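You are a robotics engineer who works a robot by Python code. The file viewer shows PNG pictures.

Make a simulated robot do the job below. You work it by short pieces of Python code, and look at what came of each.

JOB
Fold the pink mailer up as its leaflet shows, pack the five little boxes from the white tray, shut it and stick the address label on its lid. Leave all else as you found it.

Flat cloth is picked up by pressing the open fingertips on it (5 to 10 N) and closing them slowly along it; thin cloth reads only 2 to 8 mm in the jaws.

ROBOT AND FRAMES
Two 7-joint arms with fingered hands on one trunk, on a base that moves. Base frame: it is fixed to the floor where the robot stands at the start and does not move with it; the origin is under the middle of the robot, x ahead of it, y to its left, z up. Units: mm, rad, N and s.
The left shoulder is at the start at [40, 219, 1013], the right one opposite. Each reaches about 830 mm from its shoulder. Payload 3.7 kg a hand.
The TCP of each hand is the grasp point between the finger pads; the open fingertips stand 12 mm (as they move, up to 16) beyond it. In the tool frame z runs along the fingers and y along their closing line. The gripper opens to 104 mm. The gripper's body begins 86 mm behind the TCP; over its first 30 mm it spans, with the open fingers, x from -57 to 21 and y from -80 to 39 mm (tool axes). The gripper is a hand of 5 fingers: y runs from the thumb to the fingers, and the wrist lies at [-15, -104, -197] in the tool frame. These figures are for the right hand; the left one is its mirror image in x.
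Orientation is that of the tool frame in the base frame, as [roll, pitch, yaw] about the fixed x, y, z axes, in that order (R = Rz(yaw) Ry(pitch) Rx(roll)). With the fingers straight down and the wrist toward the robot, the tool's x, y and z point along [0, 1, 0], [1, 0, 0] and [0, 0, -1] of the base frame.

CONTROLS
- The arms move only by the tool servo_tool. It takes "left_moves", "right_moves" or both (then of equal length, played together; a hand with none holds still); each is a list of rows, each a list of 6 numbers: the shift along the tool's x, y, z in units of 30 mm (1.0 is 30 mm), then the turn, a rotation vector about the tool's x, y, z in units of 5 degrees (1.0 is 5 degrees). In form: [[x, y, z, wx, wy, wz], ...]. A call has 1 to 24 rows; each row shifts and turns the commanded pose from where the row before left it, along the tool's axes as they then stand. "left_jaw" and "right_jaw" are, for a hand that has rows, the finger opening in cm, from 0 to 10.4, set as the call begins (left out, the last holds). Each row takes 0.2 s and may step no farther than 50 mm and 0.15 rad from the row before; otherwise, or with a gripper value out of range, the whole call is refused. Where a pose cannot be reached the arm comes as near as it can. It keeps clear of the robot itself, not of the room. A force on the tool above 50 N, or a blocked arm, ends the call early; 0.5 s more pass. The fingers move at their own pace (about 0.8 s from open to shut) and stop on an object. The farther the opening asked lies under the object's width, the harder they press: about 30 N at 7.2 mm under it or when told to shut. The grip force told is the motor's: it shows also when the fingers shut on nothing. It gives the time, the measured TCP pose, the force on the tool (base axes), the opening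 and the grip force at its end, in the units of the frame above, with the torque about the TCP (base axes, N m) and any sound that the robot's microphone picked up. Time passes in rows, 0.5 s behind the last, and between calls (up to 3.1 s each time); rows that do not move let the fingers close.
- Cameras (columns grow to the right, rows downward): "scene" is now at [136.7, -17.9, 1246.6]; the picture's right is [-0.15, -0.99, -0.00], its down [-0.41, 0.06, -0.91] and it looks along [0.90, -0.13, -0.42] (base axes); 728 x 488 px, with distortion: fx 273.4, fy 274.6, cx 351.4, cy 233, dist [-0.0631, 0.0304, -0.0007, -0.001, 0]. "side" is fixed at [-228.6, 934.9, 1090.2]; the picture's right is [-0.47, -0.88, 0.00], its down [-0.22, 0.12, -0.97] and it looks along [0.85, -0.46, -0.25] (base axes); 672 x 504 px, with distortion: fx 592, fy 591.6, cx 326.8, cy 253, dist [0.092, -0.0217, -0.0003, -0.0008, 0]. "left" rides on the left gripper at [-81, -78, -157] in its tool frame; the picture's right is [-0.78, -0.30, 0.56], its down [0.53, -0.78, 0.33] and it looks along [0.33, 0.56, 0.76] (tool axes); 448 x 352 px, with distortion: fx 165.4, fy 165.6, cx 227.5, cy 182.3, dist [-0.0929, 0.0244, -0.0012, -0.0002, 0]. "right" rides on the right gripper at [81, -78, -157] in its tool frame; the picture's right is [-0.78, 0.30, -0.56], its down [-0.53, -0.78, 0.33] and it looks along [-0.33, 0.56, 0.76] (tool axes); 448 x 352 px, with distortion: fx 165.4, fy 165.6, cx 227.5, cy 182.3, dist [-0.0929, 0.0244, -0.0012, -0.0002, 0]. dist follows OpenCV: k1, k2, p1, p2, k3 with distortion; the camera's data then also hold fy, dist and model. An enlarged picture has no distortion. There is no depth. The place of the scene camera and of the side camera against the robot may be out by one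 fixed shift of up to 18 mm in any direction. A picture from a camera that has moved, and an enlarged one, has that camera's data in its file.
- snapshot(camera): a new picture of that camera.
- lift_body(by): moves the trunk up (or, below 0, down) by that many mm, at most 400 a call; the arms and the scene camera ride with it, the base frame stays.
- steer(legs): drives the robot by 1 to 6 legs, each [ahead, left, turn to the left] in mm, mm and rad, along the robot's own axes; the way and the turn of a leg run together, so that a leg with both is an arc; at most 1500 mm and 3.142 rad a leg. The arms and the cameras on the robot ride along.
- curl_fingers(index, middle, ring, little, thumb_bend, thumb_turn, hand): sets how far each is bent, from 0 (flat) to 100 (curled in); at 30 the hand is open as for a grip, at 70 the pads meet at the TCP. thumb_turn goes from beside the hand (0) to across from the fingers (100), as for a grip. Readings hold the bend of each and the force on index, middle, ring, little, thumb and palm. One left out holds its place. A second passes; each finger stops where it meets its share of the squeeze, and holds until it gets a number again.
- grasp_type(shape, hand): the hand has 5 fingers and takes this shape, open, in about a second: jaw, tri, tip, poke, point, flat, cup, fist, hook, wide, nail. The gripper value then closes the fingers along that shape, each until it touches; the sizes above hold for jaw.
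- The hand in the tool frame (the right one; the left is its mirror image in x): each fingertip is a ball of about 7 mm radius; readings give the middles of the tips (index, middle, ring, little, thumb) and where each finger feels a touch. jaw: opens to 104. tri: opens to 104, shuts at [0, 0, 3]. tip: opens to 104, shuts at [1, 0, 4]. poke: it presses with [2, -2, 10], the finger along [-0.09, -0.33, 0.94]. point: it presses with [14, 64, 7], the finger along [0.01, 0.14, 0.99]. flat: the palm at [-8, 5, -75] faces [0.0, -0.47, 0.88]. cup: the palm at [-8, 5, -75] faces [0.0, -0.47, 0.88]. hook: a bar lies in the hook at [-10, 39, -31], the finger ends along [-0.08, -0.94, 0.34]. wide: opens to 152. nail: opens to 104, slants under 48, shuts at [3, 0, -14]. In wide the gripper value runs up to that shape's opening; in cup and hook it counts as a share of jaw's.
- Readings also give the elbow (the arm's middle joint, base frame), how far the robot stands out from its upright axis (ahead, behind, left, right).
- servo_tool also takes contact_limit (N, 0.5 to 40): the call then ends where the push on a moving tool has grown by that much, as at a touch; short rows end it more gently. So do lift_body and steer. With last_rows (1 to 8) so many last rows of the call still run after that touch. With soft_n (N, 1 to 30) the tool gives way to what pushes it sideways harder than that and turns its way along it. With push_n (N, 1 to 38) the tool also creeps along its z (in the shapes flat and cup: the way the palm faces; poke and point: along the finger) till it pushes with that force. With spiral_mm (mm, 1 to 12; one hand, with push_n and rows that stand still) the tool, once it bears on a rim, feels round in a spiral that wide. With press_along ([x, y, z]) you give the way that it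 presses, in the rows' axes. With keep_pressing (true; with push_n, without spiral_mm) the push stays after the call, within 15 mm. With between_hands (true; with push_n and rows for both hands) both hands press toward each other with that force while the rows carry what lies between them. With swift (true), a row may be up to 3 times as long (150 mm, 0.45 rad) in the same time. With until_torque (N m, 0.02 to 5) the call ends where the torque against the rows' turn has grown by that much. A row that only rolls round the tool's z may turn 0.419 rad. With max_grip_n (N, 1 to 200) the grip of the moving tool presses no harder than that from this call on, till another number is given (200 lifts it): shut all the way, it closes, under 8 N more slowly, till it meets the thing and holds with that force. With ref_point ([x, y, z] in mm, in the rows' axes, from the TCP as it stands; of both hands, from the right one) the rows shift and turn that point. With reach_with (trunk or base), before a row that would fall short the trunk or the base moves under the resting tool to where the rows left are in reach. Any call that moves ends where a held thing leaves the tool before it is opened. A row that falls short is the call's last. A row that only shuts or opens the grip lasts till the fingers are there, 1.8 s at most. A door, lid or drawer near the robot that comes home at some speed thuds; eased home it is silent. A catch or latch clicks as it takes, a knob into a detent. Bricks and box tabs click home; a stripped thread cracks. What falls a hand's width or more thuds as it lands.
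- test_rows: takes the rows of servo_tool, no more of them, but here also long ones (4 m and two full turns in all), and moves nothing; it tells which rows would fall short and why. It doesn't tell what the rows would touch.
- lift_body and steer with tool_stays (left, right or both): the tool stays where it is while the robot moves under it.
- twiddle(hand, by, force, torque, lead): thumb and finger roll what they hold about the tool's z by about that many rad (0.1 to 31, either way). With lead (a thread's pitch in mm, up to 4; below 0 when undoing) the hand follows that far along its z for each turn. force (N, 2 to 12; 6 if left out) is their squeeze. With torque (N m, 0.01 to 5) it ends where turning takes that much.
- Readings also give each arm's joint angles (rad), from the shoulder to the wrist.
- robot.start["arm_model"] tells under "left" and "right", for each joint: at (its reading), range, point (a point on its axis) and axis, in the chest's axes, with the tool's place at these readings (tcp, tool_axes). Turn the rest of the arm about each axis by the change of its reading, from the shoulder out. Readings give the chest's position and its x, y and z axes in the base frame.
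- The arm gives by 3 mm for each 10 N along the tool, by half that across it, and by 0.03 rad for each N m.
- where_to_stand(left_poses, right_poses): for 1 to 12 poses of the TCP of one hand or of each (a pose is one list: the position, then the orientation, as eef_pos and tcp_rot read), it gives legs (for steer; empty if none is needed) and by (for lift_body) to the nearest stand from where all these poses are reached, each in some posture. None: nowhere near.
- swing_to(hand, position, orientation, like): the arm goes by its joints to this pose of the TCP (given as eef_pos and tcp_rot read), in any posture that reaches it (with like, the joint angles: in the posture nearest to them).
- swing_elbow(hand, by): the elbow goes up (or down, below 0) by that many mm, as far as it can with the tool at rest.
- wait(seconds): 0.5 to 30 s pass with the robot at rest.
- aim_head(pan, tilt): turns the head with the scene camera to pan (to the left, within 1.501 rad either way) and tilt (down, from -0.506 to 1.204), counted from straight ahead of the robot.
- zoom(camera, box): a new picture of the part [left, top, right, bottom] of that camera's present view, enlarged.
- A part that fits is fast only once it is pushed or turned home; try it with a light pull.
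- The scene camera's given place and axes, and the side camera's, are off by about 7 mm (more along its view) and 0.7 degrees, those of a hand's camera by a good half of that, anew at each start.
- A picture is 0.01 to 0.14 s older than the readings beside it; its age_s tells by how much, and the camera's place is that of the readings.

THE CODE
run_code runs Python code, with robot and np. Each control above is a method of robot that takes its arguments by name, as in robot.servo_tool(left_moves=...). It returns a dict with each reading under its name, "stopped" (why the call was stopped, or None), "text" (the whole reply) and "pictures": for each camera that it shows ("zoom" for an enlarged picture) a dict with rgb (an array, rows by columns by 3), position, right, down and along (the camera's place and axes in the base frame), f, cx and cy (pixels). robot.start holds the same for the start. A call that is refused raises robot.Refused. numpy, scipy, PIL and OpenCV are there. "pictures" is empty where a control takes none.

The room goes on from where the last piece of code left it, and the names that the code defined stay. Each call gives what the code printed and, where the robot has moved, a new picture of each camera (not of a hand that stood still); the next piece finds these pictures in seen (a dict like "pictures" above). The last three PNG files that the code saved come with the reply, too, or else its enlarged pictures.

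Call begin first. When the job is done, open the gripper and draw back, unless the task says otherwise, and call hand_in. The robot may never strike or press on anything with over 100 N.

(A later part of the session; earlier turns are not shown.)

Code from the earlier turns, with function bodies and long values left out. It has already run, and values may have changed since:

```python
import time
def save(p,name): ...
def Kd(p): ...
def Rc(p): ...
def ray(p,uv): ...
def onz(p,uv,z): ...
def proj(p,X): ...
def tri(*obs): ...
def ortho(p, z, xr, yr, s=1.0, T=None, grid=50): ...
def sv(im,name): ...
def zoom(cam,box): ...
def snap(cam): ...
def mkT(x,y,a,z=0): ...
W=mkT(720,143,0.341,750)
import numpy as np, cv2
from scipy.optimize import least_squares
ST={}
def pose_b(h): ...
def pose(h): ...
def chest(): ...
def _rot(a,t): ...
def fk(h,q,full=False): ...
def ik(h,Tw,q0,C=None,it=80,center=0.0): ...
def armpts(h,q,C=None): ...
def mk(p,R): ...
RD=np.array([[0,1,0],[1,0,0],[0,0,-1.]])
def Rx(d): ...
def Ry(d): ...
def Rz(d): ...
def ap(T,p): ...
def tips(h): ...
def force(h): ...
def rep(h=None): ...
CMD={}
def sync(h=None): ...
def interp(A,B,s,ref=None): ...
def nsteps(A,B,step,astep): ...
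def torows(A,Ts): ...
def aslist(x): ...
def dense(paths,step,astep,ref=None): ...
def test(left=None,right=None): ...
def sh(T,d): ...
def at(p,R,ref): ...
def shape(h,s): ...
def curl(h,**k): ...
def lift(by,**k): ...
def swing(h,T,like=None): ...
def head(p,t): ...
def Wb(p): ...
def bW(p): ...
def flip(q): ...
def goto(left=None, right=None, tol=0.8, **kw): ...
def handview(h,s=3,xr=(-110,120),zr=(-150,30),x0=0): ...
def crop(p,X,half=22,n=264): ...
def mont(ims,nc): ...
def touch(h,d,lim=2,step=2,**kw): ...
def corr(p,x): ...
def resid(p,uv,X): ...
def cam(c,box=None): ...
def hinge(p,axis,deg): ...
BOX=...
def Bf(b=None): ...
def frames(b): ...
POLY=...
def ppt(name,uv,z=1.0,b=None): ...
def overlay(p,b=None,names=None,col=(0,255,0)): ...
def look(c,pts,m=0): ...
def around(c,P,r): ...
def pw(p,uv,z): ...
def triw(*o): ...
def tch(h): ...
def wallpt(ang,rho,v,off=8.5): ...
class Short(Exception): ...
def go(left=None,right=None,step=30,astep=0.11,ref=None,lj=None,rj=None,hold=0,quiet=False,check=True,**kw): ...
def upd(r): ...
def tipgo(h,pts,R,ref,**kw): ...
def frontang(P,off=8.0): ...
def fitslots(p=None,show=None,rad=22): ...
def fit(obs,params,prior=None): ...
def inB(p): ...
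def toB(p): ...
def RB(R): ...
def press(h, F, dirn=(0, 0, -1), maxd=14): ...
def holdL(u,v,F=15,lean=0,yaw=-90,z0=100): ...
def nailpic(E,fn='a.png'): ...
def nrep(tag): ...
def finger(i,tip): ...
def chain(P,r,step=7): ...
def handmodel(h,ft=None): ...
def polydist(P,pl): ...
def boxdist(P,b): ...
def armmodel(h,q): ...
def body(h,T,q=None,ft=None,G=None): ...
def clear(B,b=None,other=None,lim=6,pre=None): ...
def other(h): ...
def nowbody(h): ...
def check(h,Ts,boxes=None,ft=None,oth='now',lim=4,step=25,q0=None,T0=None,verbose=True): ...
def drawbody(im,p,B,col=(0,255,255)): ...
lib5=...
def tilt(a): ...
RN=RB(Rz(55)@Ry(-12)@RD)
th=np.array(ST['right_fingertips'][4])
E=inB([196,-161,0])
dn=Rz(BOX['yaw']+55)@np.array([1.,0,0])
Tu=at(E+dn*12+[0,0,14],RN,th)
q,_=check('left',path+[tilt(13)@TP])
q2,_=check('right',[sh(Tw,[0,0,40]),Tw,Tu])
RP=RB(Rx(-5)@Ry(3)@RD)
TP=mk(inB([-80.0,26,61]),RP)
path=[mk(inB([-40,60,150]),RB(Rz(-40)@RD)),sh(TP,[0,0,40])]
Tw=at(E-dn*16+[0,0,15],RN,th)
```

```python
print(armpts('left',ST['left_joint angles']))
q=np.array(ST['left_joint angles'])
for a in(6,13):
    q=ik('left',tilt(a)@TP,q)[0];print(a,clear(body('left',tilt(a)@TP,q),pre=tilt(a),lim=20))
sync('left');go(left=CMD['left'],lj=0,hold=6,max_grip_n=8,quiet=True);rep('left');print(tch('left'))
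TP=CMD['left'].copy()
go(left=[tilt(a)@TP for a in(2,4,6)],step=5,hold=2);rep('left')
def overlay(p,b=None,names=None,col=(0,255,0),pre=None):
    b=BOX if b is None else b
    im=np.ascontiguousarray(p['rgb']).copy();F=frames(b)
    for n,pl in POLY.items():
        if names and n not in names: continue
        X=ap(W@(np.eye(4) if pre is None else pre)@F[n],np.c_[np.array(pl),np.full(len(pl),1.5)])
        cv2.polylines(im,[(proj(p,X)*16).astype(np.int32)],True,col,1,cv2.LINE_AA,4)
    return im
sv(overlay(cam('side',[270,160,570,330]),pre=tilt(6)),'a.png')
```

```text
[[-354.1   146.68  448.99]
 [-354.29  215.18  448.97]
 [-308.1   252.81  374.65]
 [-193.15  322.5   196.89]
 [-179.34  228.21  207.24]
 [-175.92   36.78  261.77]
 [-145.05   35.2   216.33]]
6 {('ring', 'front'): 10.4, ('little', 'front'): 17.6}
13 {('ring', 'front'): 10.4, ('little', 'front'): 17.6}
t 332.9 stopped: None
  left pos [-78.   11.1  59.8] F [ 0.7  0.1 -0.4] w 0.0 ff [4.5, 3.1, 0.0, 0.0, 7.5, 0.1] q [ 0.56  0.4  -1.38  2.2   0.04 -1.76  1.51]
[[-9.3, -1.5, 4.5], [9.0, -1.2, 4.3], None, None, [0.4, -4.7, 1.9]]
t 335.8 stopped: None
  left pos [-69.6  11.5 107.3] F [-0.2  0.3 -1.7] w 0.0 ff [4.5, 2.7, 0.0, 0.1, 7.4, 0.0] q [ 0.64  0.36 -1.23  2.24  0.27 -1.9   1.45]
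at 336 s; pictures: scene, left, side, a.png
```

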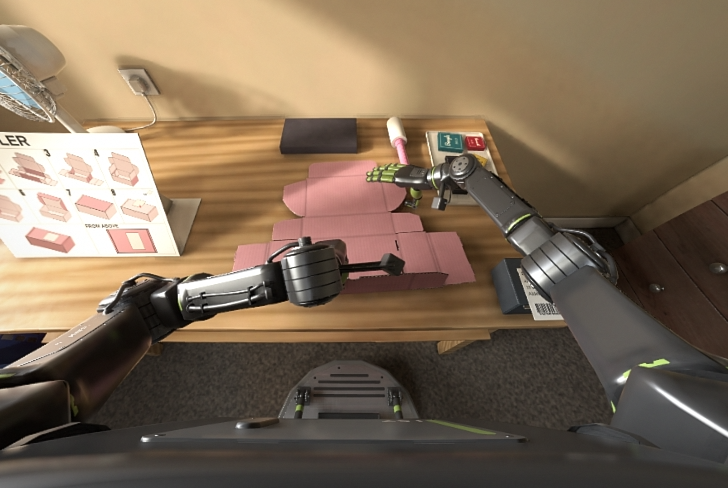

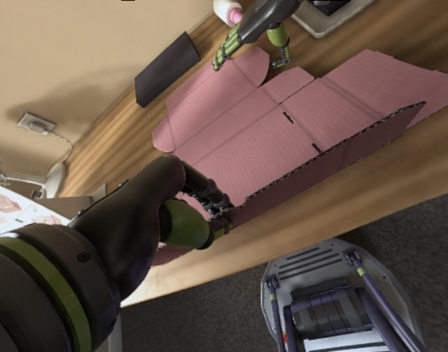

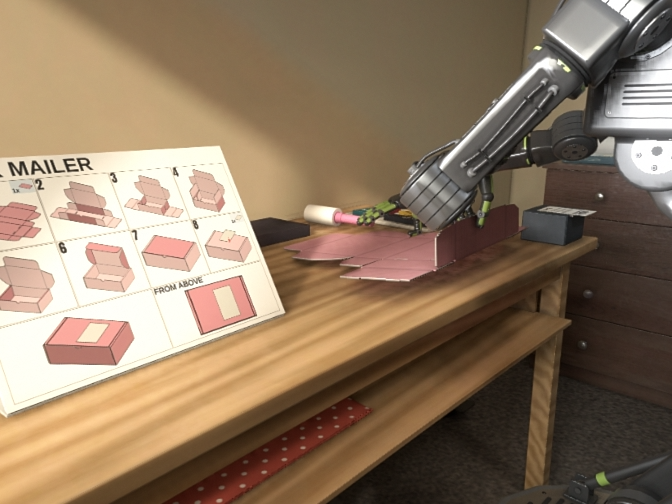

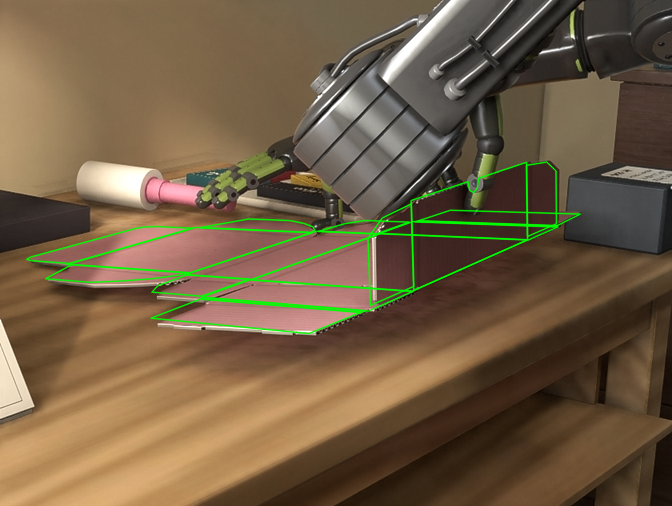

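```python
go(left=[tilt(a)@TP for a in(8,10,12)],step=5,hold=2);rep()
sv(overlay(cam('side',[270,140,570,330]),pre=tilt(12)),'a.png')
save(zoom('right',[150,170,310,296]),'b.png')
sv(overlay(around('scene',E,80),pre=tilt(12)),'c.png')
```

```text
t 338.9 stopped: None
  left pos [-57.3  12.5 154.5] F [ 0.2  0.9 -0.3] w 0.0 ff [4.5, 2.6, 0.0, 0.0, 7.2, 0.0] q [ 0.85  0.36 -1.18  2.22  0.62 -1.95  1.53]
  right pos [ 218.8 -139.     8.6] F [-0.4  0.1  0. ] w 113.0 ff [0.0, 0.0, 0.0, 0.0, 0.0, 0.1] q [ 0.86  0.38 -0.88  0.77  1.66 -0.85 -1.2 ]
at 339 s; pictures: scene, left, side, a.png, b.png, c.png
```

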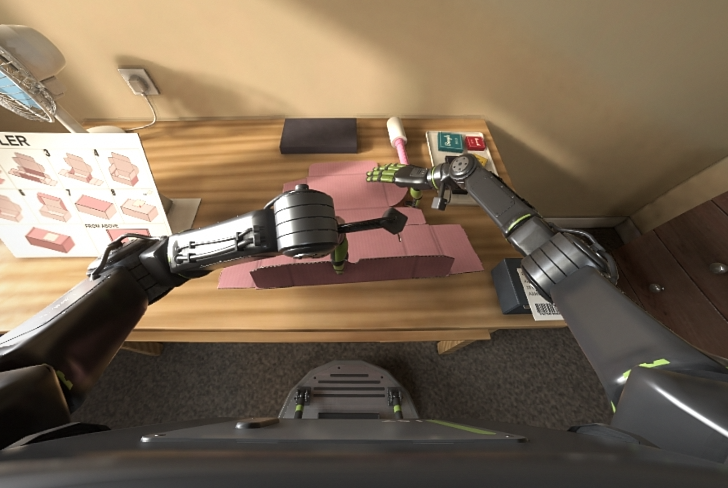

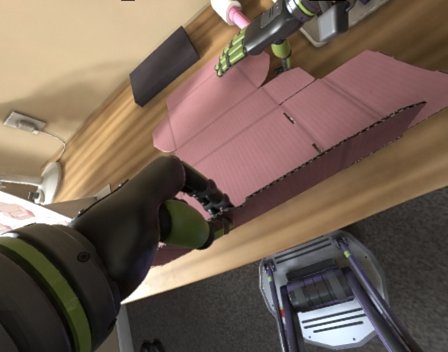

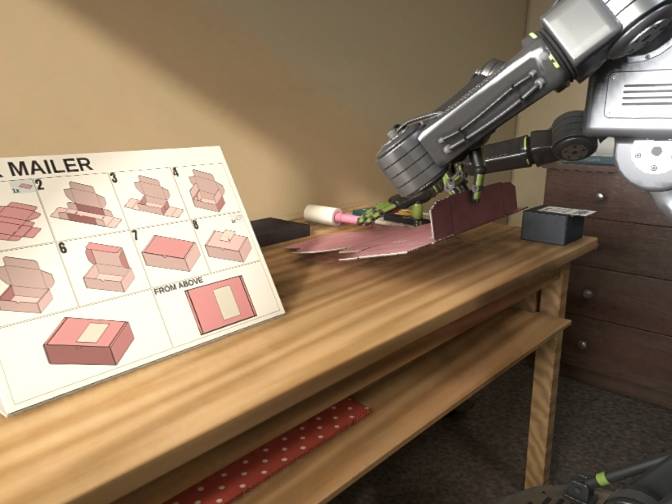

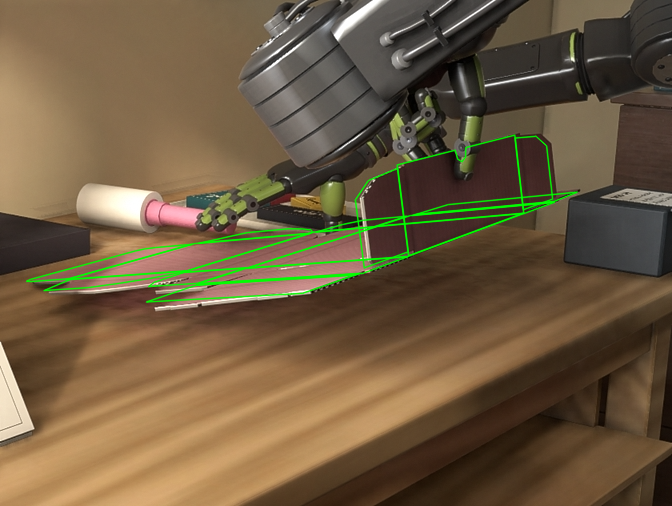

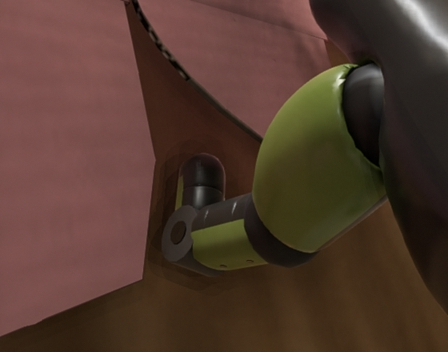

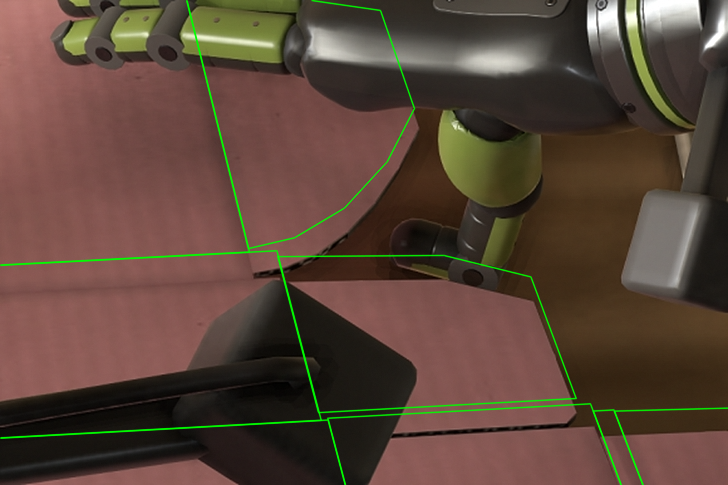

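```python
pc=around('scene',E,80)
for nm,xy,uv in(('wR',(222,-177.5),(419,128)),('wR',(156,-112),(254,272)),('eBR',(148,-171),(462,280))):
    X=ap(tilt(12),ppt(nm,xy));print(X,[ (z,pw(pc,uv,z).round(1)[:2]) for z in(20,25,30,35,40)])
pr=zoom('right',[100,120,300,277]);save(pr,'a.png');save(pc,'b.png')
```

```text
[ 242.07 -167.89   33.2 ] [(20, array([ 245.5, -172.3])), (25, array([ 241.2, -171. ])), (30, array([ 236.9, -169.6])), (35, array([ 232.5, -168.3])), (40, array([ 228.2, -167. ]))]
[ 172.78 -107.41   46.93] [(20, array([ 184.7, -113.3])), (25, array([ 180.9, -112.4])), (30, array([ 177.1, -111.6])), (35, array([ 173.2, -110.7])), (40, array([ 169.4, -109.9]))]
[ 169.4  -166.83   48.59] [(20, array([ 182.2, -179.6])), (25, array([ 178.3, -178.2])), (30, array([ 174.5, -176.8])), (35, array([ 170.7, -175.4])), (40, array([ 166.9, -174. ]))]
at 339 s; pictures: a.png, b.png
```

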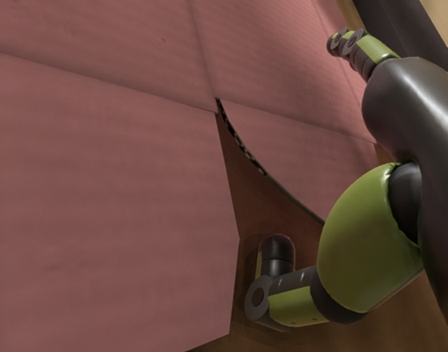

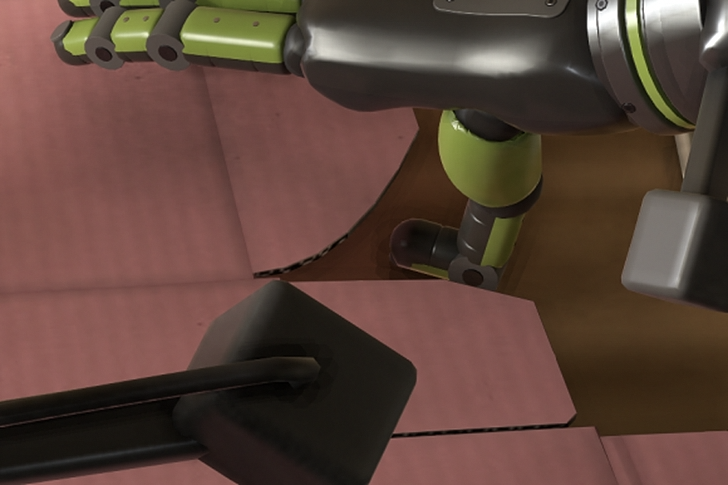

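```python
E2=E+[3,-1,0]
sync('right')
go(right=[at(E-dn*16+[0,0,12.5],RN,th),at(E2+dn*11+[0,0,12.5],RN,th)],step=3,hold=2,contact_limit=2.5);rep('right');print(tch('right'))
save(zoom('right',[150,170,310,296]),'a.png')
go(left=[tilt(a)@TP for a in(10,8,6)],step=5,hold=2);rep();print(tch('right'))
save(zoom('right',[150,170,310,296]),'b.png')
```

```text
t 342.1 stopped: None
  right pos [ 238.5 -116.9    3.6] F [ 0.4 -1.   0.3] w 113.0 ff [0.0, 0.0, 0.1, 0.2, 0.2, 0.1] q [ 0.92  0.26 -0.86  0.58  1.67 -0.84 -1.28]
None
t 344.9 stopped: None
  left pos [-69.   12.4 108.7] F [ 0.1  0.3 -0.2] w 0.0 ff [5.0, 1.7, 0.0, 0.1, 7.2, 0.1] q [ 0.87  0.41 -1.44  2.24  0.44 -1.82  1.68]
  right pos [ 238.4 -117.     3.4] F [-0.3 -0.2 -0.9] w 113.0 ff [0.0, 0.0, 0.1, 0.0, 0.6, 0.0] q [ 0.92  0.26 -0.86  0.58  1.67 -0.84 -1.28]
[None, None, None, None, [-1.1, -37.9, -24.0]]
at 345 s; pictures: scene, right, left, side, a.png, b.png
```

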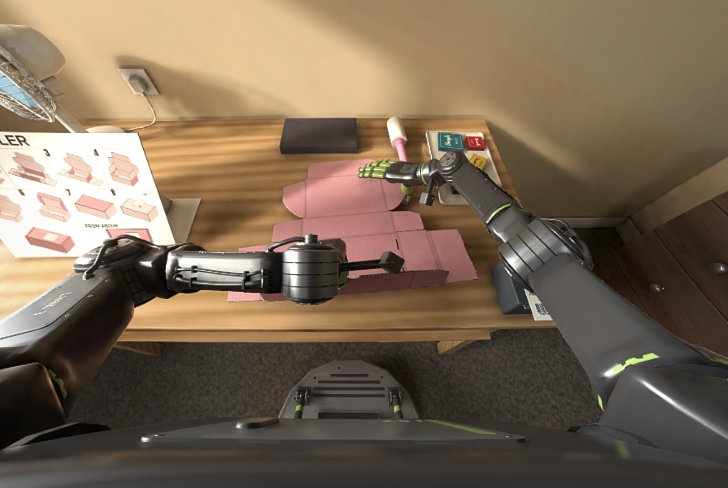

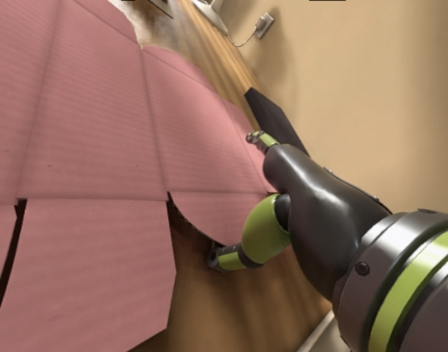

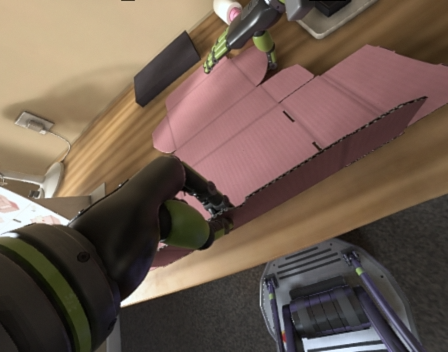

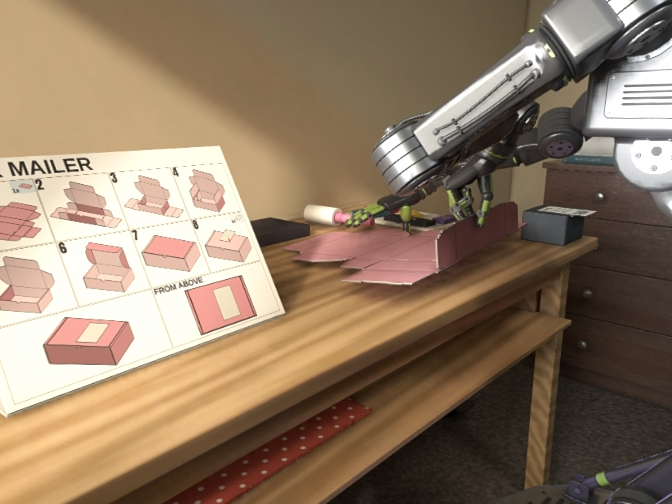

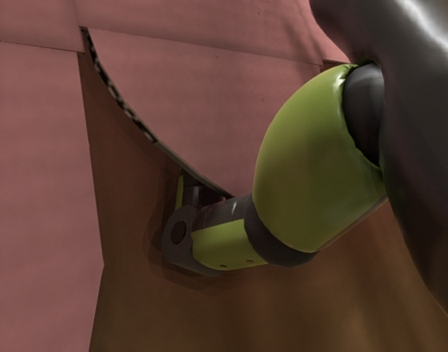

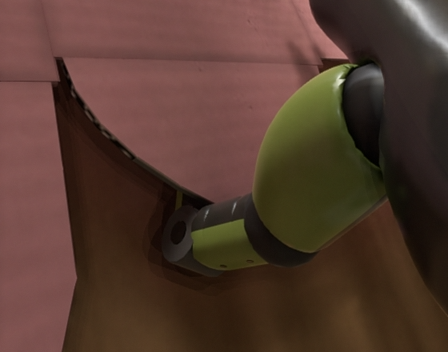

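```python
go(left=[tilt(a)@TP for a in(4,2,0.5)],step=4,hold=2);rep();print(tch('right'))
go(left=CMD['left'],lj=45,hold=5,quiet=True)
go(left=sh(CMD['left'],[0,0,45]),step=8);rep()
sv(overlay(around('scene',inB([60,-20,0]),230)),'a.png')
save(zoom('right',[150,170,310,296]),'b.png')
```

```text
dev left [-1.5  0.9  1.9] 0.4
t 348.2 stopped: None
  left pos [-79.   12.1  65.7] F [ 0.1 -0.1  0. ] w 0.0 ff [5.5, 1.9, 0.0, 0.0, 7.3, 0.0] q [ 0.8   0.42 -1.59  2.2   0.2  -1.74  1.74]
  right pos [ 238.4 -117.1    3.3] F [-0.7 -0.8 -0.9] w 113.0 ff [0.0, 0.1, 0.0, 0.1, 0.7, 0.0] q [ 0.92  0.26 -0.86  0.58  1.67 -0.84 -1.28]
[None, None, None, None, [0.0, -40.1, -24.3]]
t 352.3 stopped: None
  left pos [-76.8  12.4 110.1] F [ 0.2 -0.2  0.1] w 46.0 ff [0.1, 0.1, 0.1, 0.1, 0.0, 0.1] q [ 0.85  0.4  -1.5   2.29  0.3  -1.87  1.71]
  right pos [ 238.4 -116.9    3.4] F [ 0.2  0.2 -1.2] w 113.0 ff [0.0, 0.0, 0.0, 0.0, 0.4, 0.0] q [ 0.92  0.26 -0.86  0.59  1.67 -0.84 -1.28]
at 352 s; pictures: scene, left, side, a.png, b.png
```

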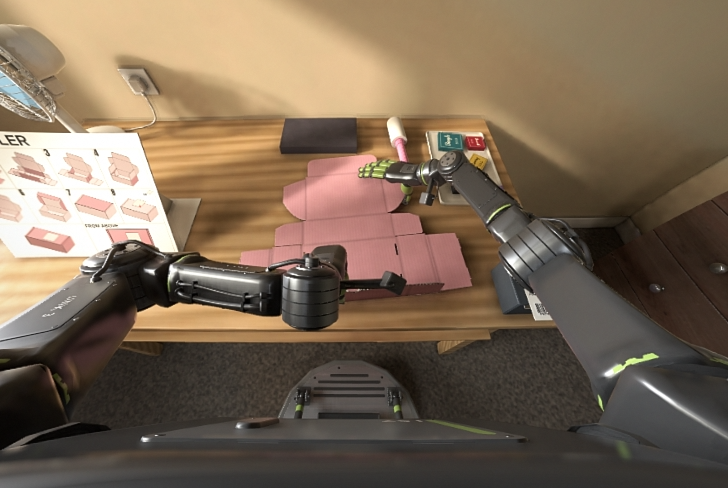

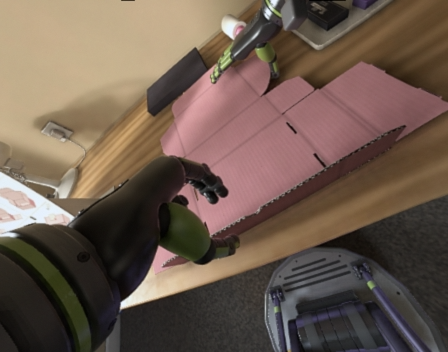

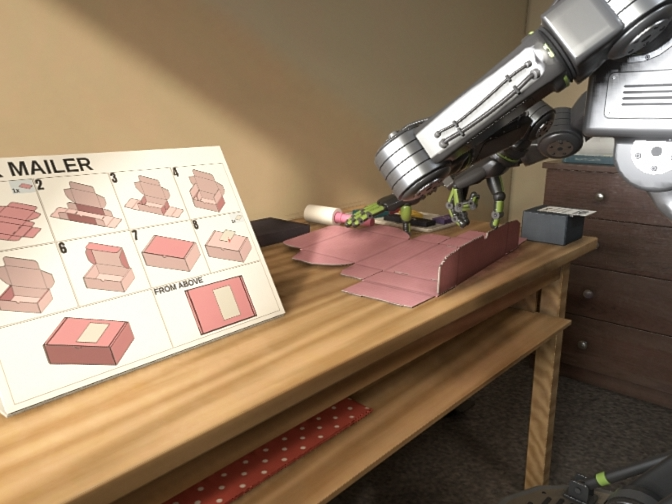

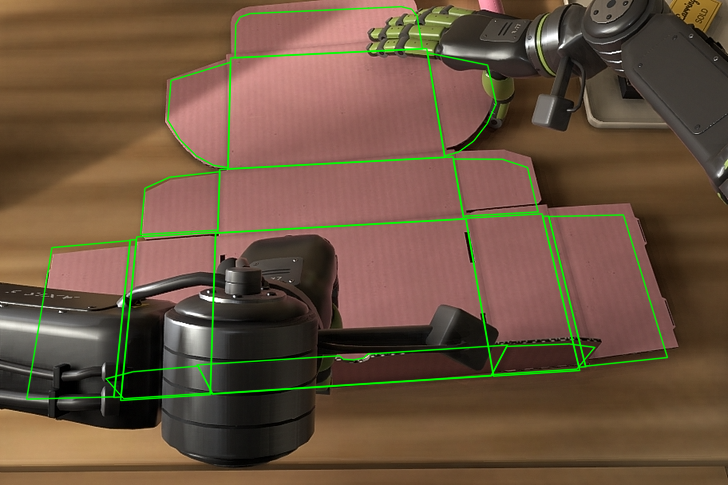

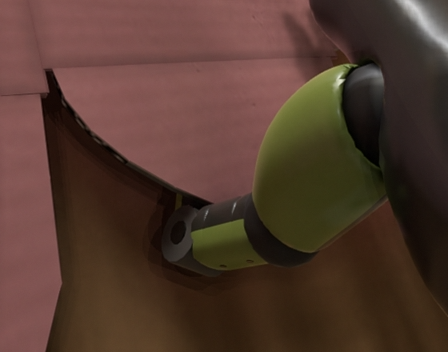

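```python
R=RB(Rz(-90)@RD)
path=[mk(inB([-40,45,135]),RB(Rz(-30)@RD)),mk(inB([25,30,110]),R)]
check('left',path)
goto(left=path,tol=3)
shape('left','tip')
goto(left=mk(inB([25,30,36]),R),lj=104,tol=2)
sync('left');go(left=mk(inB([25,30,14]),R),step=2,hold=2,contact_limit=8);rep();print(tch('left'),tch('right'))
sync('left');press('left',16)
rep('right')
sv(overlay(around('scene',inB([60,-20,0]),230)),'a.png')
```

```text
0 q [ 1.04  0.62 -1.51  2.31  0.48 -1.43  1.22] margin 0.2  {}
1 q [ 1.31  0.62 -1.69  1.75  1.59 -0.75 -0.47] margin 0.25  {}
t 361.9 stopped: None
  left pos [25.1 24.6 14. ] F [-0.1 -0.7  1.2] w 104.0 ff [1.5, 0.0, 0.0, 0.0, 0.3, 0.1] q [ 1.12  0.56 -1.71  1.58  1.54 -0.63 -0.62]
  right pos [ 236.8 -116.     3.4] F [-0.1  0.3 -0.9] w 113.0 ff [0.0, 0.1, 0.0, 0.0, 1.2, 0.0] q [ 0.91  0.26 -0.86  0.6   1.67 -0.84 -1.27]
[[-0.2, 59.3, 8.0], None, None, None, None] [None, None, None, None, [0.9, -38.2, -24.5]]
press left 9.5 mm [-1.5  0.9 15.9] [9.9, 0.1, 0.0, 0.1, 6.1, 0.1] 88.2
t 368.8 stopped: None
  right pos [ 237.1 -115.1    3.9] F [ 0.  -1.1 -1.8] w 113.0 ff [0.0, 0.0, 0.1, 0.1, 1.3, 0.0] q [ 0.92  0.25 -0.86  0.57  1.67 -0.84 -1.29]
at 369 s; pictures: scene, left, side, a.png
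```

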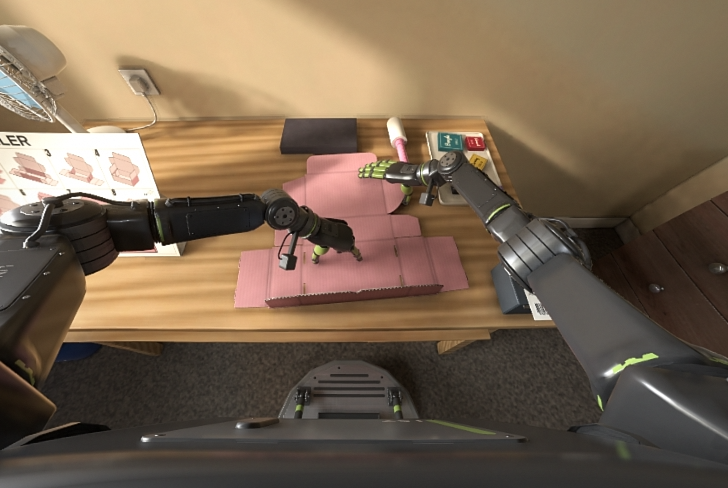

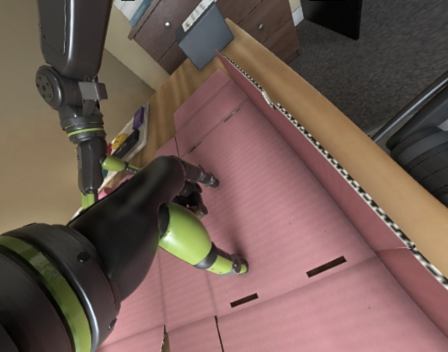

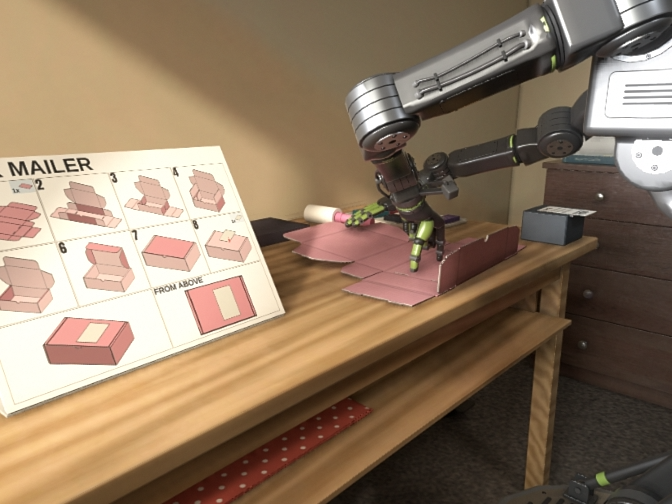

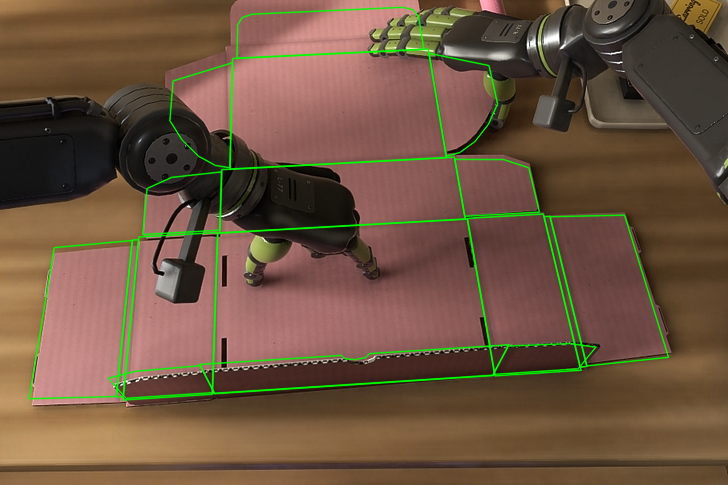

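```python
lib6=r'''
from scipy.ndimage import map_coordinates
HINGE={'base':[0,1,2,3],'front':[8],'back':[1,3],'lid':[0,1,2,3],'tuck':[7]}
for n in'LR': HINGE.update({'w'+n:[6],'eF'+n:[4],'eB'+n:[4],'o'+n:[1,3],'s'+n:[0,1,2,3],'i'+n:[3]})
HINGE['front']=[0,7,8];HINGE['back']=[0,1,2,3]
def edgepts(names,ds=5):
    o=[]
    for n in names:
        pl=np.array(POLY[n],float)
        for i in range(len(pl)):
            if i in HINGE[n]: continue
            a,b=pl[i],pl[(i+1)%len(pl)];L=np.linalg.norm(b-a)
            for t in np.arange(3,L-2,ds): o.append((n,a+(b-a)*t/L,(b-a)/L))
    return o
def visible(X,own,cpos,F,spheres):
    vis=np.ones(len(X),bool)
    for n,pl in POLY.items():
        Mi=np.linalg.inv(F[n]);a=ap(Mi,X);c=ap(Mi,cpos);t=(1-a[:,2])/(c[2]-a[:,2]+1e-9);H=a+(c-a)*t[:,None];H[:,2]=1
        vis&=~((t*np.linalg.norm(c-a,axis=1)>4)&(t<1)&(polydist(H,pl)<-0.5)&(own!=n))
    d=cpos-X;L=np.linalg.norm(d,axis=1);d/=L[:,None];w=spheres[None,:,:3]-X[:,None];t=np.clip((w*d[:,None]).sum(-1),0,L[:,None])
    return vis&((np.linalg.norm(w-t[...,None]*d[:,None],axis=-1)-spheres[:,3]).min(1)>3)
def autofit(pics,params,names=None,R=(8,5,3,2.5),quiet=False):
    EP=edgepts(names or list(POLY));own=np.array([e[0] for e in EP]);P0=np.array([np.r_[e[1],1.2] for e in EP]);D0=np.array([np.r_[e[2],0] for e in EP])
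    sph=np.vstack([v for h in('left','right') for v in nowbody(h).values()]);x=np.array([BOX[k] for k in params],float);x0=x.copy()
    def world(x,P):
        F=frames(dict(BOX,**dict(zip(params,x))));X=np.zeros_like(P)
        for n in set(own): X[own==n]=ap(F[n],P[own==n])
        return X,F
    ims=[cv2.GaussianBlur(p['rgb'].astype(np.float32),(0,0),0.8) for p in pics]
    for r in R:
        X,F=world(x,P0);X2,_=world(x,P0+D0);M=[]
        for p,im in zip(pics,ims):
            c=bW(p['position']);v=visible(X,own,c,F,sph);uv=proj(p,Wb(X));t=proj(p,Wb(X2))-uv;s=p['f']/np.linalg.norm(X-c,axis=1)
            v&=np.linalg.norm(t,axis=1)>0.3*s;t/=np.linalg.norm(t,axis=1)[:,None]+1e-9;nn=np.c_[-t[:,1],t[:,0]]
            v&=(uv[:,0]>8)&(uv[:,0]<im.shape[1]-8)&(uv[:,1]>8)&(uv[:,1]<im.shape[0]-8)
            off=np.linspace(-r,r,41);S_=uv[:,None]+nn[:,None]*(off[None,:,None]*s[:,None,None])
            def samp(Q): return np.stack([np.mean([map_coordinates(im[...,k],[Q[...,1]+t[:,1:2]*j*s[:,None],Q[...,0]+t[:,0:1]*j*s[:,None]],order=1,mode='nearest') for j in(-2,-1,0,1,2)],0) for k in range(3)],-1)
            A=samp(S_+nn[:,None]*1.3*s[:,None,None]);Bq=samp(S_-nn[:,None]*1.3*s[:,None,None])
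            g=np.linalg.norm(np.log(A+15)-np.log(Bq+15),axis=-1)+3*np.abs(np.log((A[...,2]+15)/(A[...,1]+15))-np.log((Bq[...,2]+15)/(Bq[...,1]+15)))
            w=np.clip(g-0.6*g.max(1,keepdims=True),0,None)*np.exp(-(off/r)**2);k=(g*np.exp(-0.5*(off/r)**2)).argmax(1);w*=np.abs(off[None]-off[k][:,None])<2.2
            o=(w*off).sum(1)/(w.sum(1)+1e-9);v&=g.max(1)>0.25
            M.append((p,v,(uv+nn*(o*s)[:,None])[v],nn[v],s[v]))
        def f(x):
            X,_=world(x,P0)
            return np.concatenate([((proj(p,Wb(X[v]))-u_)*n_).sum(1)/s_ for p,v,u_,n_,s_ in M if v.any()]+[(x-x0)*0.02])
        rs=least_squares(f,x,loss='cauchy',f_scale=1.0,diff_step=None);x=rs.x
    BOX.update({k:float(v) for k,v in zip(params,x)})
    if not quiet: print('fit',{k:round(BOX[k],1) for k in params},'n',len(rs.fun),'med',np.median(np.abs(rs.fun)).round(2))
def views(r=230,c=(40,0,40)):
    return around('scene',inB(c),r),around('side',inB(c),r*0.85)
def showfit(ps):
    for p,fn in zip(ps,('a.png','b.png','c.png')): sv(overlay(p),fn)
'''
exec(lib6)
BOX.update(back=8)
ps=views();t0=time.time()
autofit(ps,['u','v','yaw','front','back','lid','wR']);print(time.time()-t0)
showfit(ps)
```

```text
fit {'u': 2.6, 'v': -11.1, 'yaw': 5.4, 'front': 88.0, 'back': 6.3, 'lid': 0.4, 'wR': 8.7} n 784 med 0.63
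1.4307136535644531
at 372 s; pictures: a.png, b.png
```

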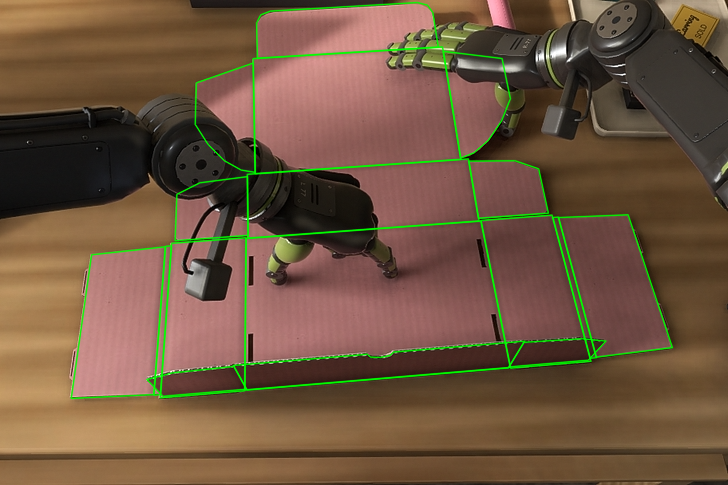

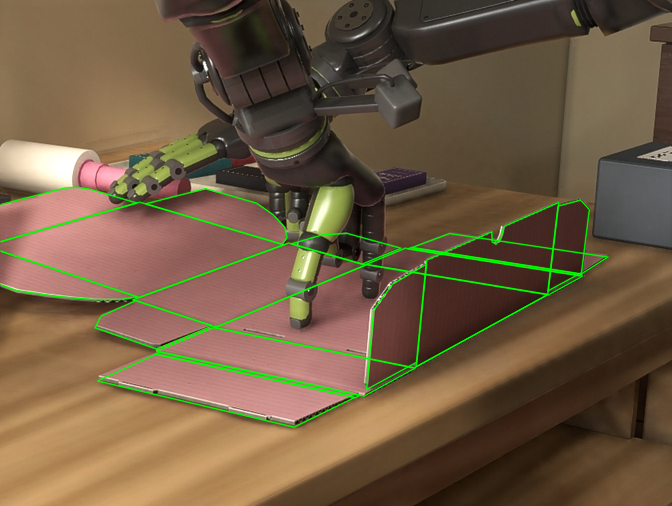

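```python
T0=pose('right');th=np.array(ST['right_fingertips'][4]);loc=ap(np.linalg.inv(frames(BOX)['wR']),ap(T0,th));print(loc)
b0=dict(BOX)
def stage1(a):
    b=dict(b0,back=a,wR=np.interp(a,[6,20,35,55],[8.7,15,21,17]),lid=np.interp(a,[6,35],[0.4,3]))
    P=ap(frames(b)['wR'],loc+[0,1.5,0])
    R=RB(Ry(-0.8*(a-b0['back'])))@RB(np.eye(3)).T@T0[:3,:3]
    return at(P,R,th),b
A=[10,15,20,27,34,41,48,55]
_=check('right',[stage1(a)[0] for a in A],[stage1(a)[1] for a in A])
```

```text
[ 203.68 -150.93   -8.62]
0 q [ 0.88  0.31 -0.86  0.71  1.65 -0.79 -1.24] margin 0.67  {'thumb/wR': -2.1}
1 q [ 0.83  0.37 -0.87  0.87  1.63 -0.73 -1.19] margin 0.77  {'thumb/wR': -1.8}
2 q [ 0.79  0.43 -0.87  1.    1.6  -0.67 -1.16] margin 0.83  {'thumb/wR': -1.5}
3 q [ 0.74  0.5  -0.86  1.16  1.57 -0.59 -1.14] margin 0.9  {'thumb/wR': -1.1}
4 q [ 0.68  0.56 -0.85  1.3   1.53 -0.51 -1.13] margin 0.96  {'thumb/wR': -0.7}
5 q [ 0.62  0.6  -0.82  1.41  1.52 -0.42 -1.16] margin 1.0  {'middle/lid': 3.1, 'ring/lid': 2.5, 'ring/tuck': 2.5, 'thumb/wR': -1.0}
6 q [ 0.55  0.64 -0.8   1.5   1.53 -0.34 -1.24] margin 1.02  {'middle/lid': -0.1, 'ring/lid': -0.9, 'ring/tuck': -1.0, 'thumb/wR': -1.5}
7 q [ 0.47  0.66 -0.76  1.57  1.59 -0.27 -1.37] margin 0.94  {'middle/lid': -3.3, 'ring/lid': -4.4, 'little/lid': 3.5, 'middle/tuck': 2.9, 'ring/tuck': -4.5, 'little/tuck': 1.0, 'thumb/wR': -1.9}
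at 372 s; pictures: none, as the robot has not moved
```

```python
def stage1(a):
    b=dict(b0,back=a,wR=np.interp(a,[6,20,35,55],[8.7,15,21,17]),lid=np.interp(a,[6,35],[0.4,3]))
    P=ap(frames(b)['wR'],loc+[0,1.5,0])
    R=RB(Ry(-1.0*(a-b0['back'])))@RB(np.eye(3)).T@T0[:3,:3]
    return at(P,R,th),b
sync('right')
for seg in([10,15,20],[27,34]):
    go(right=[stage1(a)[0] for a in seg],step=3,hold=2);rep();print(tch('right'))
    BOX.update({k:stage1(seg[-1])[1][k] for k in('back','wR','lid')})
    ps=views(c=(60,0,60));autofit(ps,['u','v','yaw','back','lid','wR'])
showfit(ps)
```

```text
t 378.1 stopped: None
  left pos [28.1 22.6 12.6] F [-1.5  0.1 16.1] w 85.3 ff [9.5, 0.1, 0.0, 0.0, 6.3, 0.1] q [ 1.12  0.55 -1.72  1.56  1.57 -0.62 -0.66]
  right pos [ 229.4 -114.4   41.9] F [ 0.7  0.9 -2.1] w 113.1 ff [0.1, 0.0, 0.0, 0.0, 2.3, 0.0] q [ 0.77  0.46 -0.88  1.06  1.61 -0.62 -1.17]
[None, None, None, None, [2.2, -31.6, -20.8]]
fit {'u': 2.5, 'v': -11.0, 'yaw': 5.5, 'back': 18.4, 'lid': 3.9, 'wR': 15.2} n 782 med 0.66
t 384.2 stopped: None
  left pos [28.1 22.2 12.7] F [-0.7  0.2 15. ] w 86.1 ff [10.5, 0.1, 0.1, 0.1, 5.3, 0.0] q [ 1.12  0.55 -1.72  1.56  1.58 -0.62 -0.66]
  right pos [ 213.6 -115.3   77.6] F [ 0.7  0.2 -1.9] w 113.2 ff [0.0, 0.1, 0.0, 0.0, 2.5, 0.1] q [ 0.63  0.57 -0.83  1.35  1.55 -0.42 -1.22]
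[None, None, None, None, [2.6, -28.7, -20.2]]
fit {'u': 2.4, 'v': -10.8, 'yaw': 5.4, 'back': 32.2, 'lid': 4.7, 'wR': 14.6} n 780 med 0.7
at 385 s; pictures: scene, right, side, a.png, b.png
```

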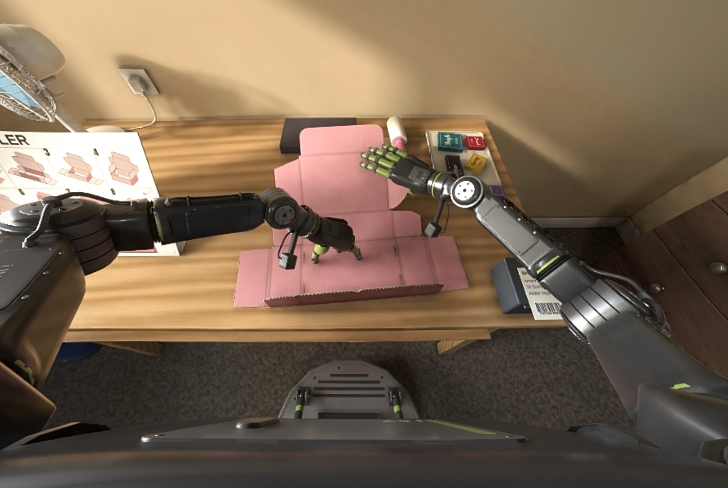

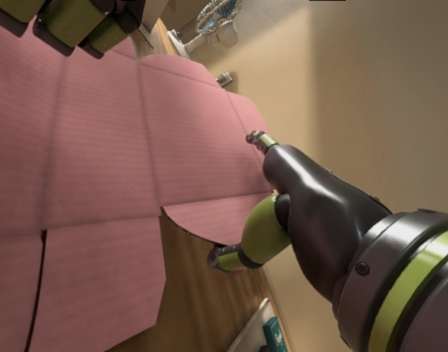

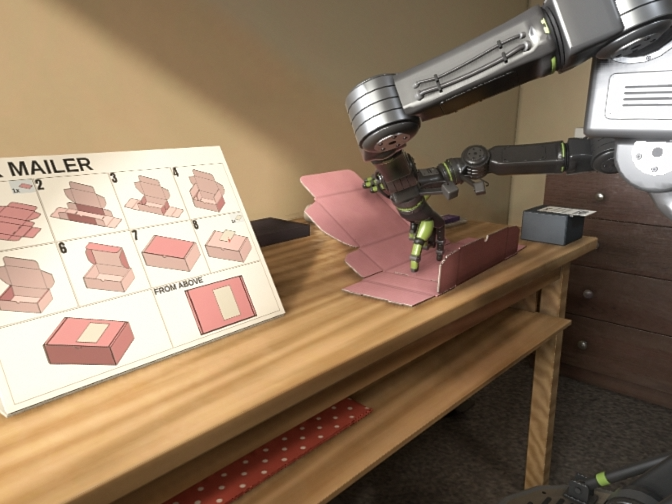

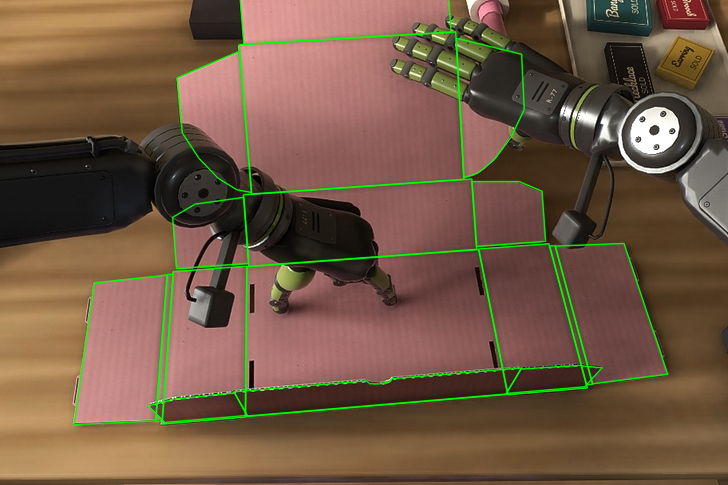

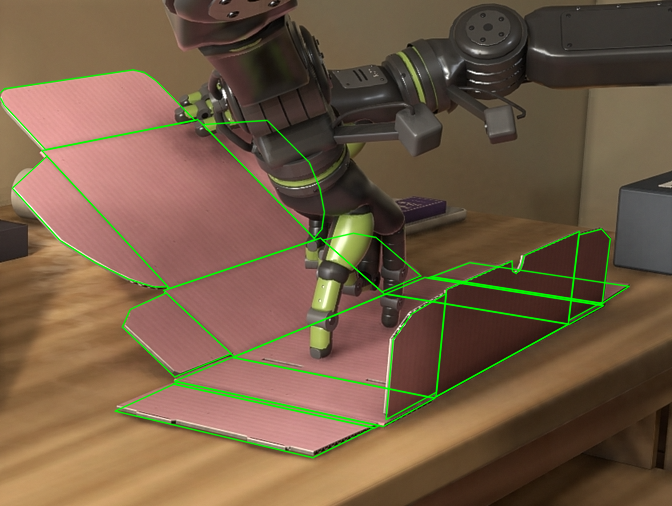

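```python
T1=pose('right');print(ap(np.linalg.inv(frames(BOX)['wR']),ap(T1,th)))
b1=dict(BOX)
def stage1b(a):
    b=dict(b1,back=a)
    return frames(b)['wR']@np.linalg.inv(frames(b1)['wR'])@T1,b
A=[40,48,56,62,68,74,80]
_=check('right',[stage1b(a)[0] for a in A],[stage1b(a)[1] for a in A],lim=12)
print(clear(nowbody('left'),dict(BOX,back=75),lim=15))
```

```text
[ 203.05 -150.15   -3.16]
0 q [ 0.54  0.6  -0.78  1.45  1.6  -0.32 -1.37] margin 1.0  {'thumb/wR': -4.0}
1 q [ 0.41  0.59 -0.66  1.53  1.74 -0.28 -1.65] margin 0.98  {'thumb/wR': -4.0}
2 q [ 0.25  0.51 -0.48  1.59  1.89 -0.33 -2.01] margin 0.91  {'thumb/wR': -4.0}
3 q [ 0.15  0.43 -0.34  1.62  1.97 -0.41 -2.25] margin 0.75  {'thumb/wR': -4.0}
4 q [ 0.07  0.34 -0.22  1.64  2.04 -0.52 -2.46] margin 0.54  {'thumb/wR': -4.0, 'cam/eFR': -0.2}
5 q [ 0.    0.26 -0.13  1.64  2.1  -0.63 -2.65] margin 0.35  {'thumb/wR': -4.0, 'cam/eFR': -7.8}
6 q [-0.04  0.19 -0.06  1.62  2.16 -0.75 -2.82] margin 0.18  {'thumb/wR': -4.0, 'cam/eFR': -13.5}
{('index', 'base'): 0.4, ('thumb', 'base'): 0.6, ('index', 'table'): 2.4, ('thumb', 'table'): 2.6}
at 385 s; pictures: none, as the robot has not moved
```

```python
for seg in([40,48],[56,63]):
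    go(right=[stage1b(a)[0] for a in seg],step=4,hold=2);rep('right');print(tch('right'))
    BOX.update(back=seg[-1])
ps=views(c=(60,0,90));autofit(ps,['u','v','yaw','back','lid','wR']);showfit(ps)
```

```text
t 390.1 stopped: None
  right pos [ 187.4 -117.8  107.4] F [ 2.1 -1.9 -1.4] w 113.1 ff [0.0, 0.0, 0.0, 0.0, 2.1, 0.0] q [ 0.4   0.59 -0.66  1.54  1.71 -0.28 -1.64]
[None, None, None, None, [2.8, -28.7, -20.0]]
t 393.3 stopped: None
  right pos [ 157.5 -121.3  127.6] F [ 2.1 -0.1 -0.8] w 113.1 ff [0.0, 0.0, 0.0, 0.0, 2.3, 0.0] q [ 0.13  0.39 -0.3   1.63  1.95 -0.45 -2.27]
[None, None, None, None, [2.9, -27.5, -19.8]]
fit {'u': 2.2, 'v': -10.5, 'yaw': 5.4, 'back': 62.1, 'lid': 2.9, 'wR': 26.8} n 743 med 0.68
at 394 s; pictures: scene, right, side, a.png, b.png
```

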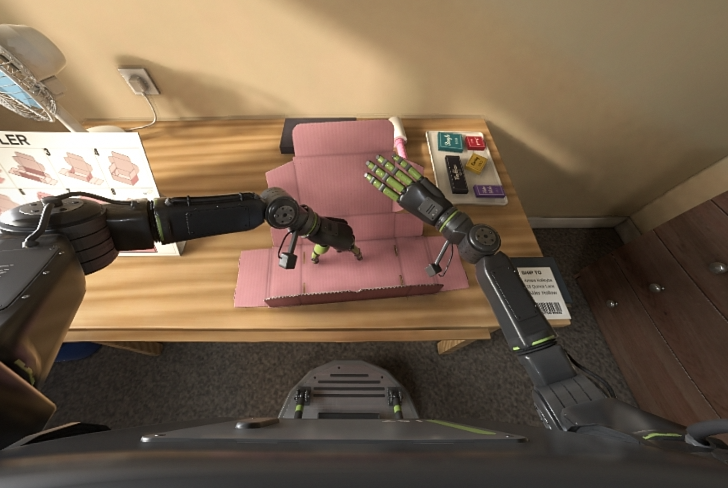

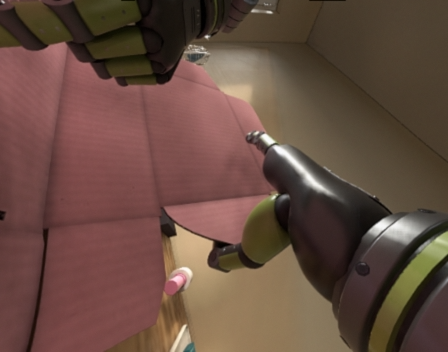

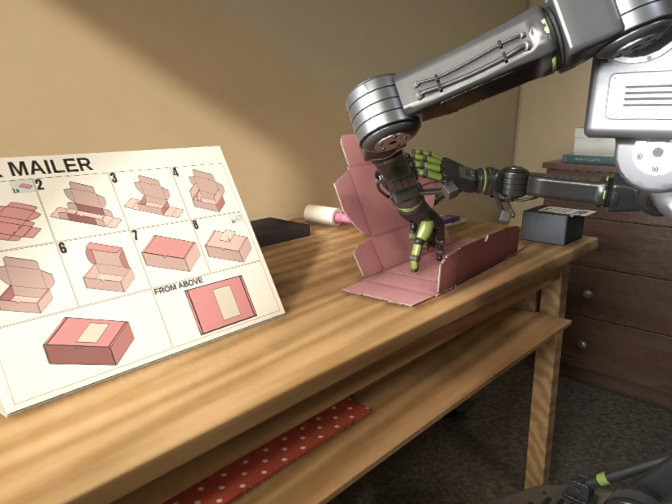

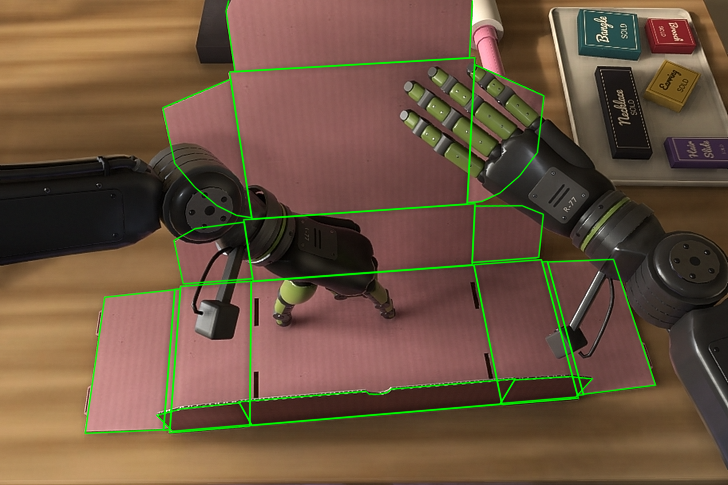

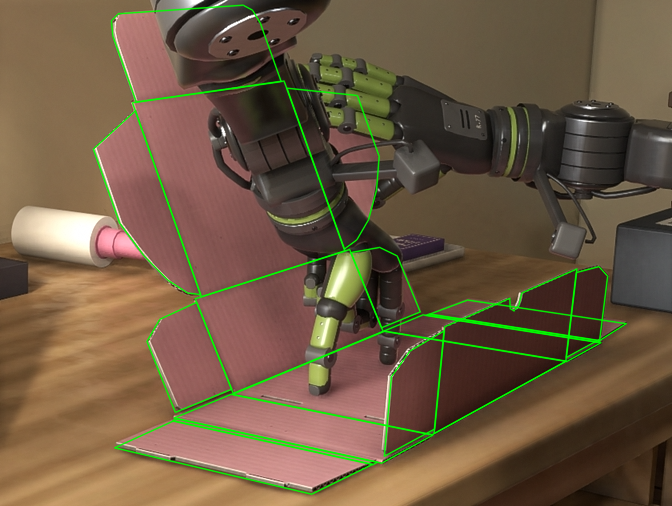

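```python
for a in(52,44,38,33,28,23,18):
    go(right=stage1b(a)[0],step=4,hold=2,quiet=True);print(a,ST['right_finger forces'],tch('right'))
    if ST['right_finger forces'][4]<0.2: break
T=CMD['right']
go(right=T@mk([0,-25,0],np.eye(3)),step=5);
BOX.update(back=a+4,wR=5,lid=0)
ps=views(c=(60,0,90));autofit(ps,['u','v','yaw','back','lid','wR'],R=(14,10,6,3,2.5));showfit(ps)
```

```text
52 [0.0, 0.1, 0.1, 0.1, 1.6, 0.0] [None, None, None, None, [3.4, -29.0, -20.2]]
44 [0.0, 0.0, 0.1, 0.0, 0.8, 0.1] [None, None, None, None, [2.9, -29.0, -20.3]]
38 [0.0, 0.1, 0.0, 0.0, 0.7, 0.0] [None, None, None, None, [3.2, -30.5, -21.7]]
33 [0.0, 0.0, 0.0, 0.0, 0.5, 0.1] None
28 [0.0, 0.0, 0.1, 0.0, 0.5, 0.0] [None, None, None, None, [-1.6, -41.8, -29.1]]
23 [0.0, 0.0, 0.1, 0.1, 1.4, 0.0] [None, None, None, None, [-1.8, -41.0, -33.2]]
18 [0.0, 0.1, 0.1, 0.0, 1.2, 0.1] [None, None, None, None, [-3.3, -41.4, -33.1]]
fit {'u': 2.5, 'v': -11.1, 'yaw': 5.5, 'back': 26.5, 'lid': -2.7, 'wR': -3.3} n 842 med 0.61
at 414 s; pictures: scene, right, side, a.png, b.png
```

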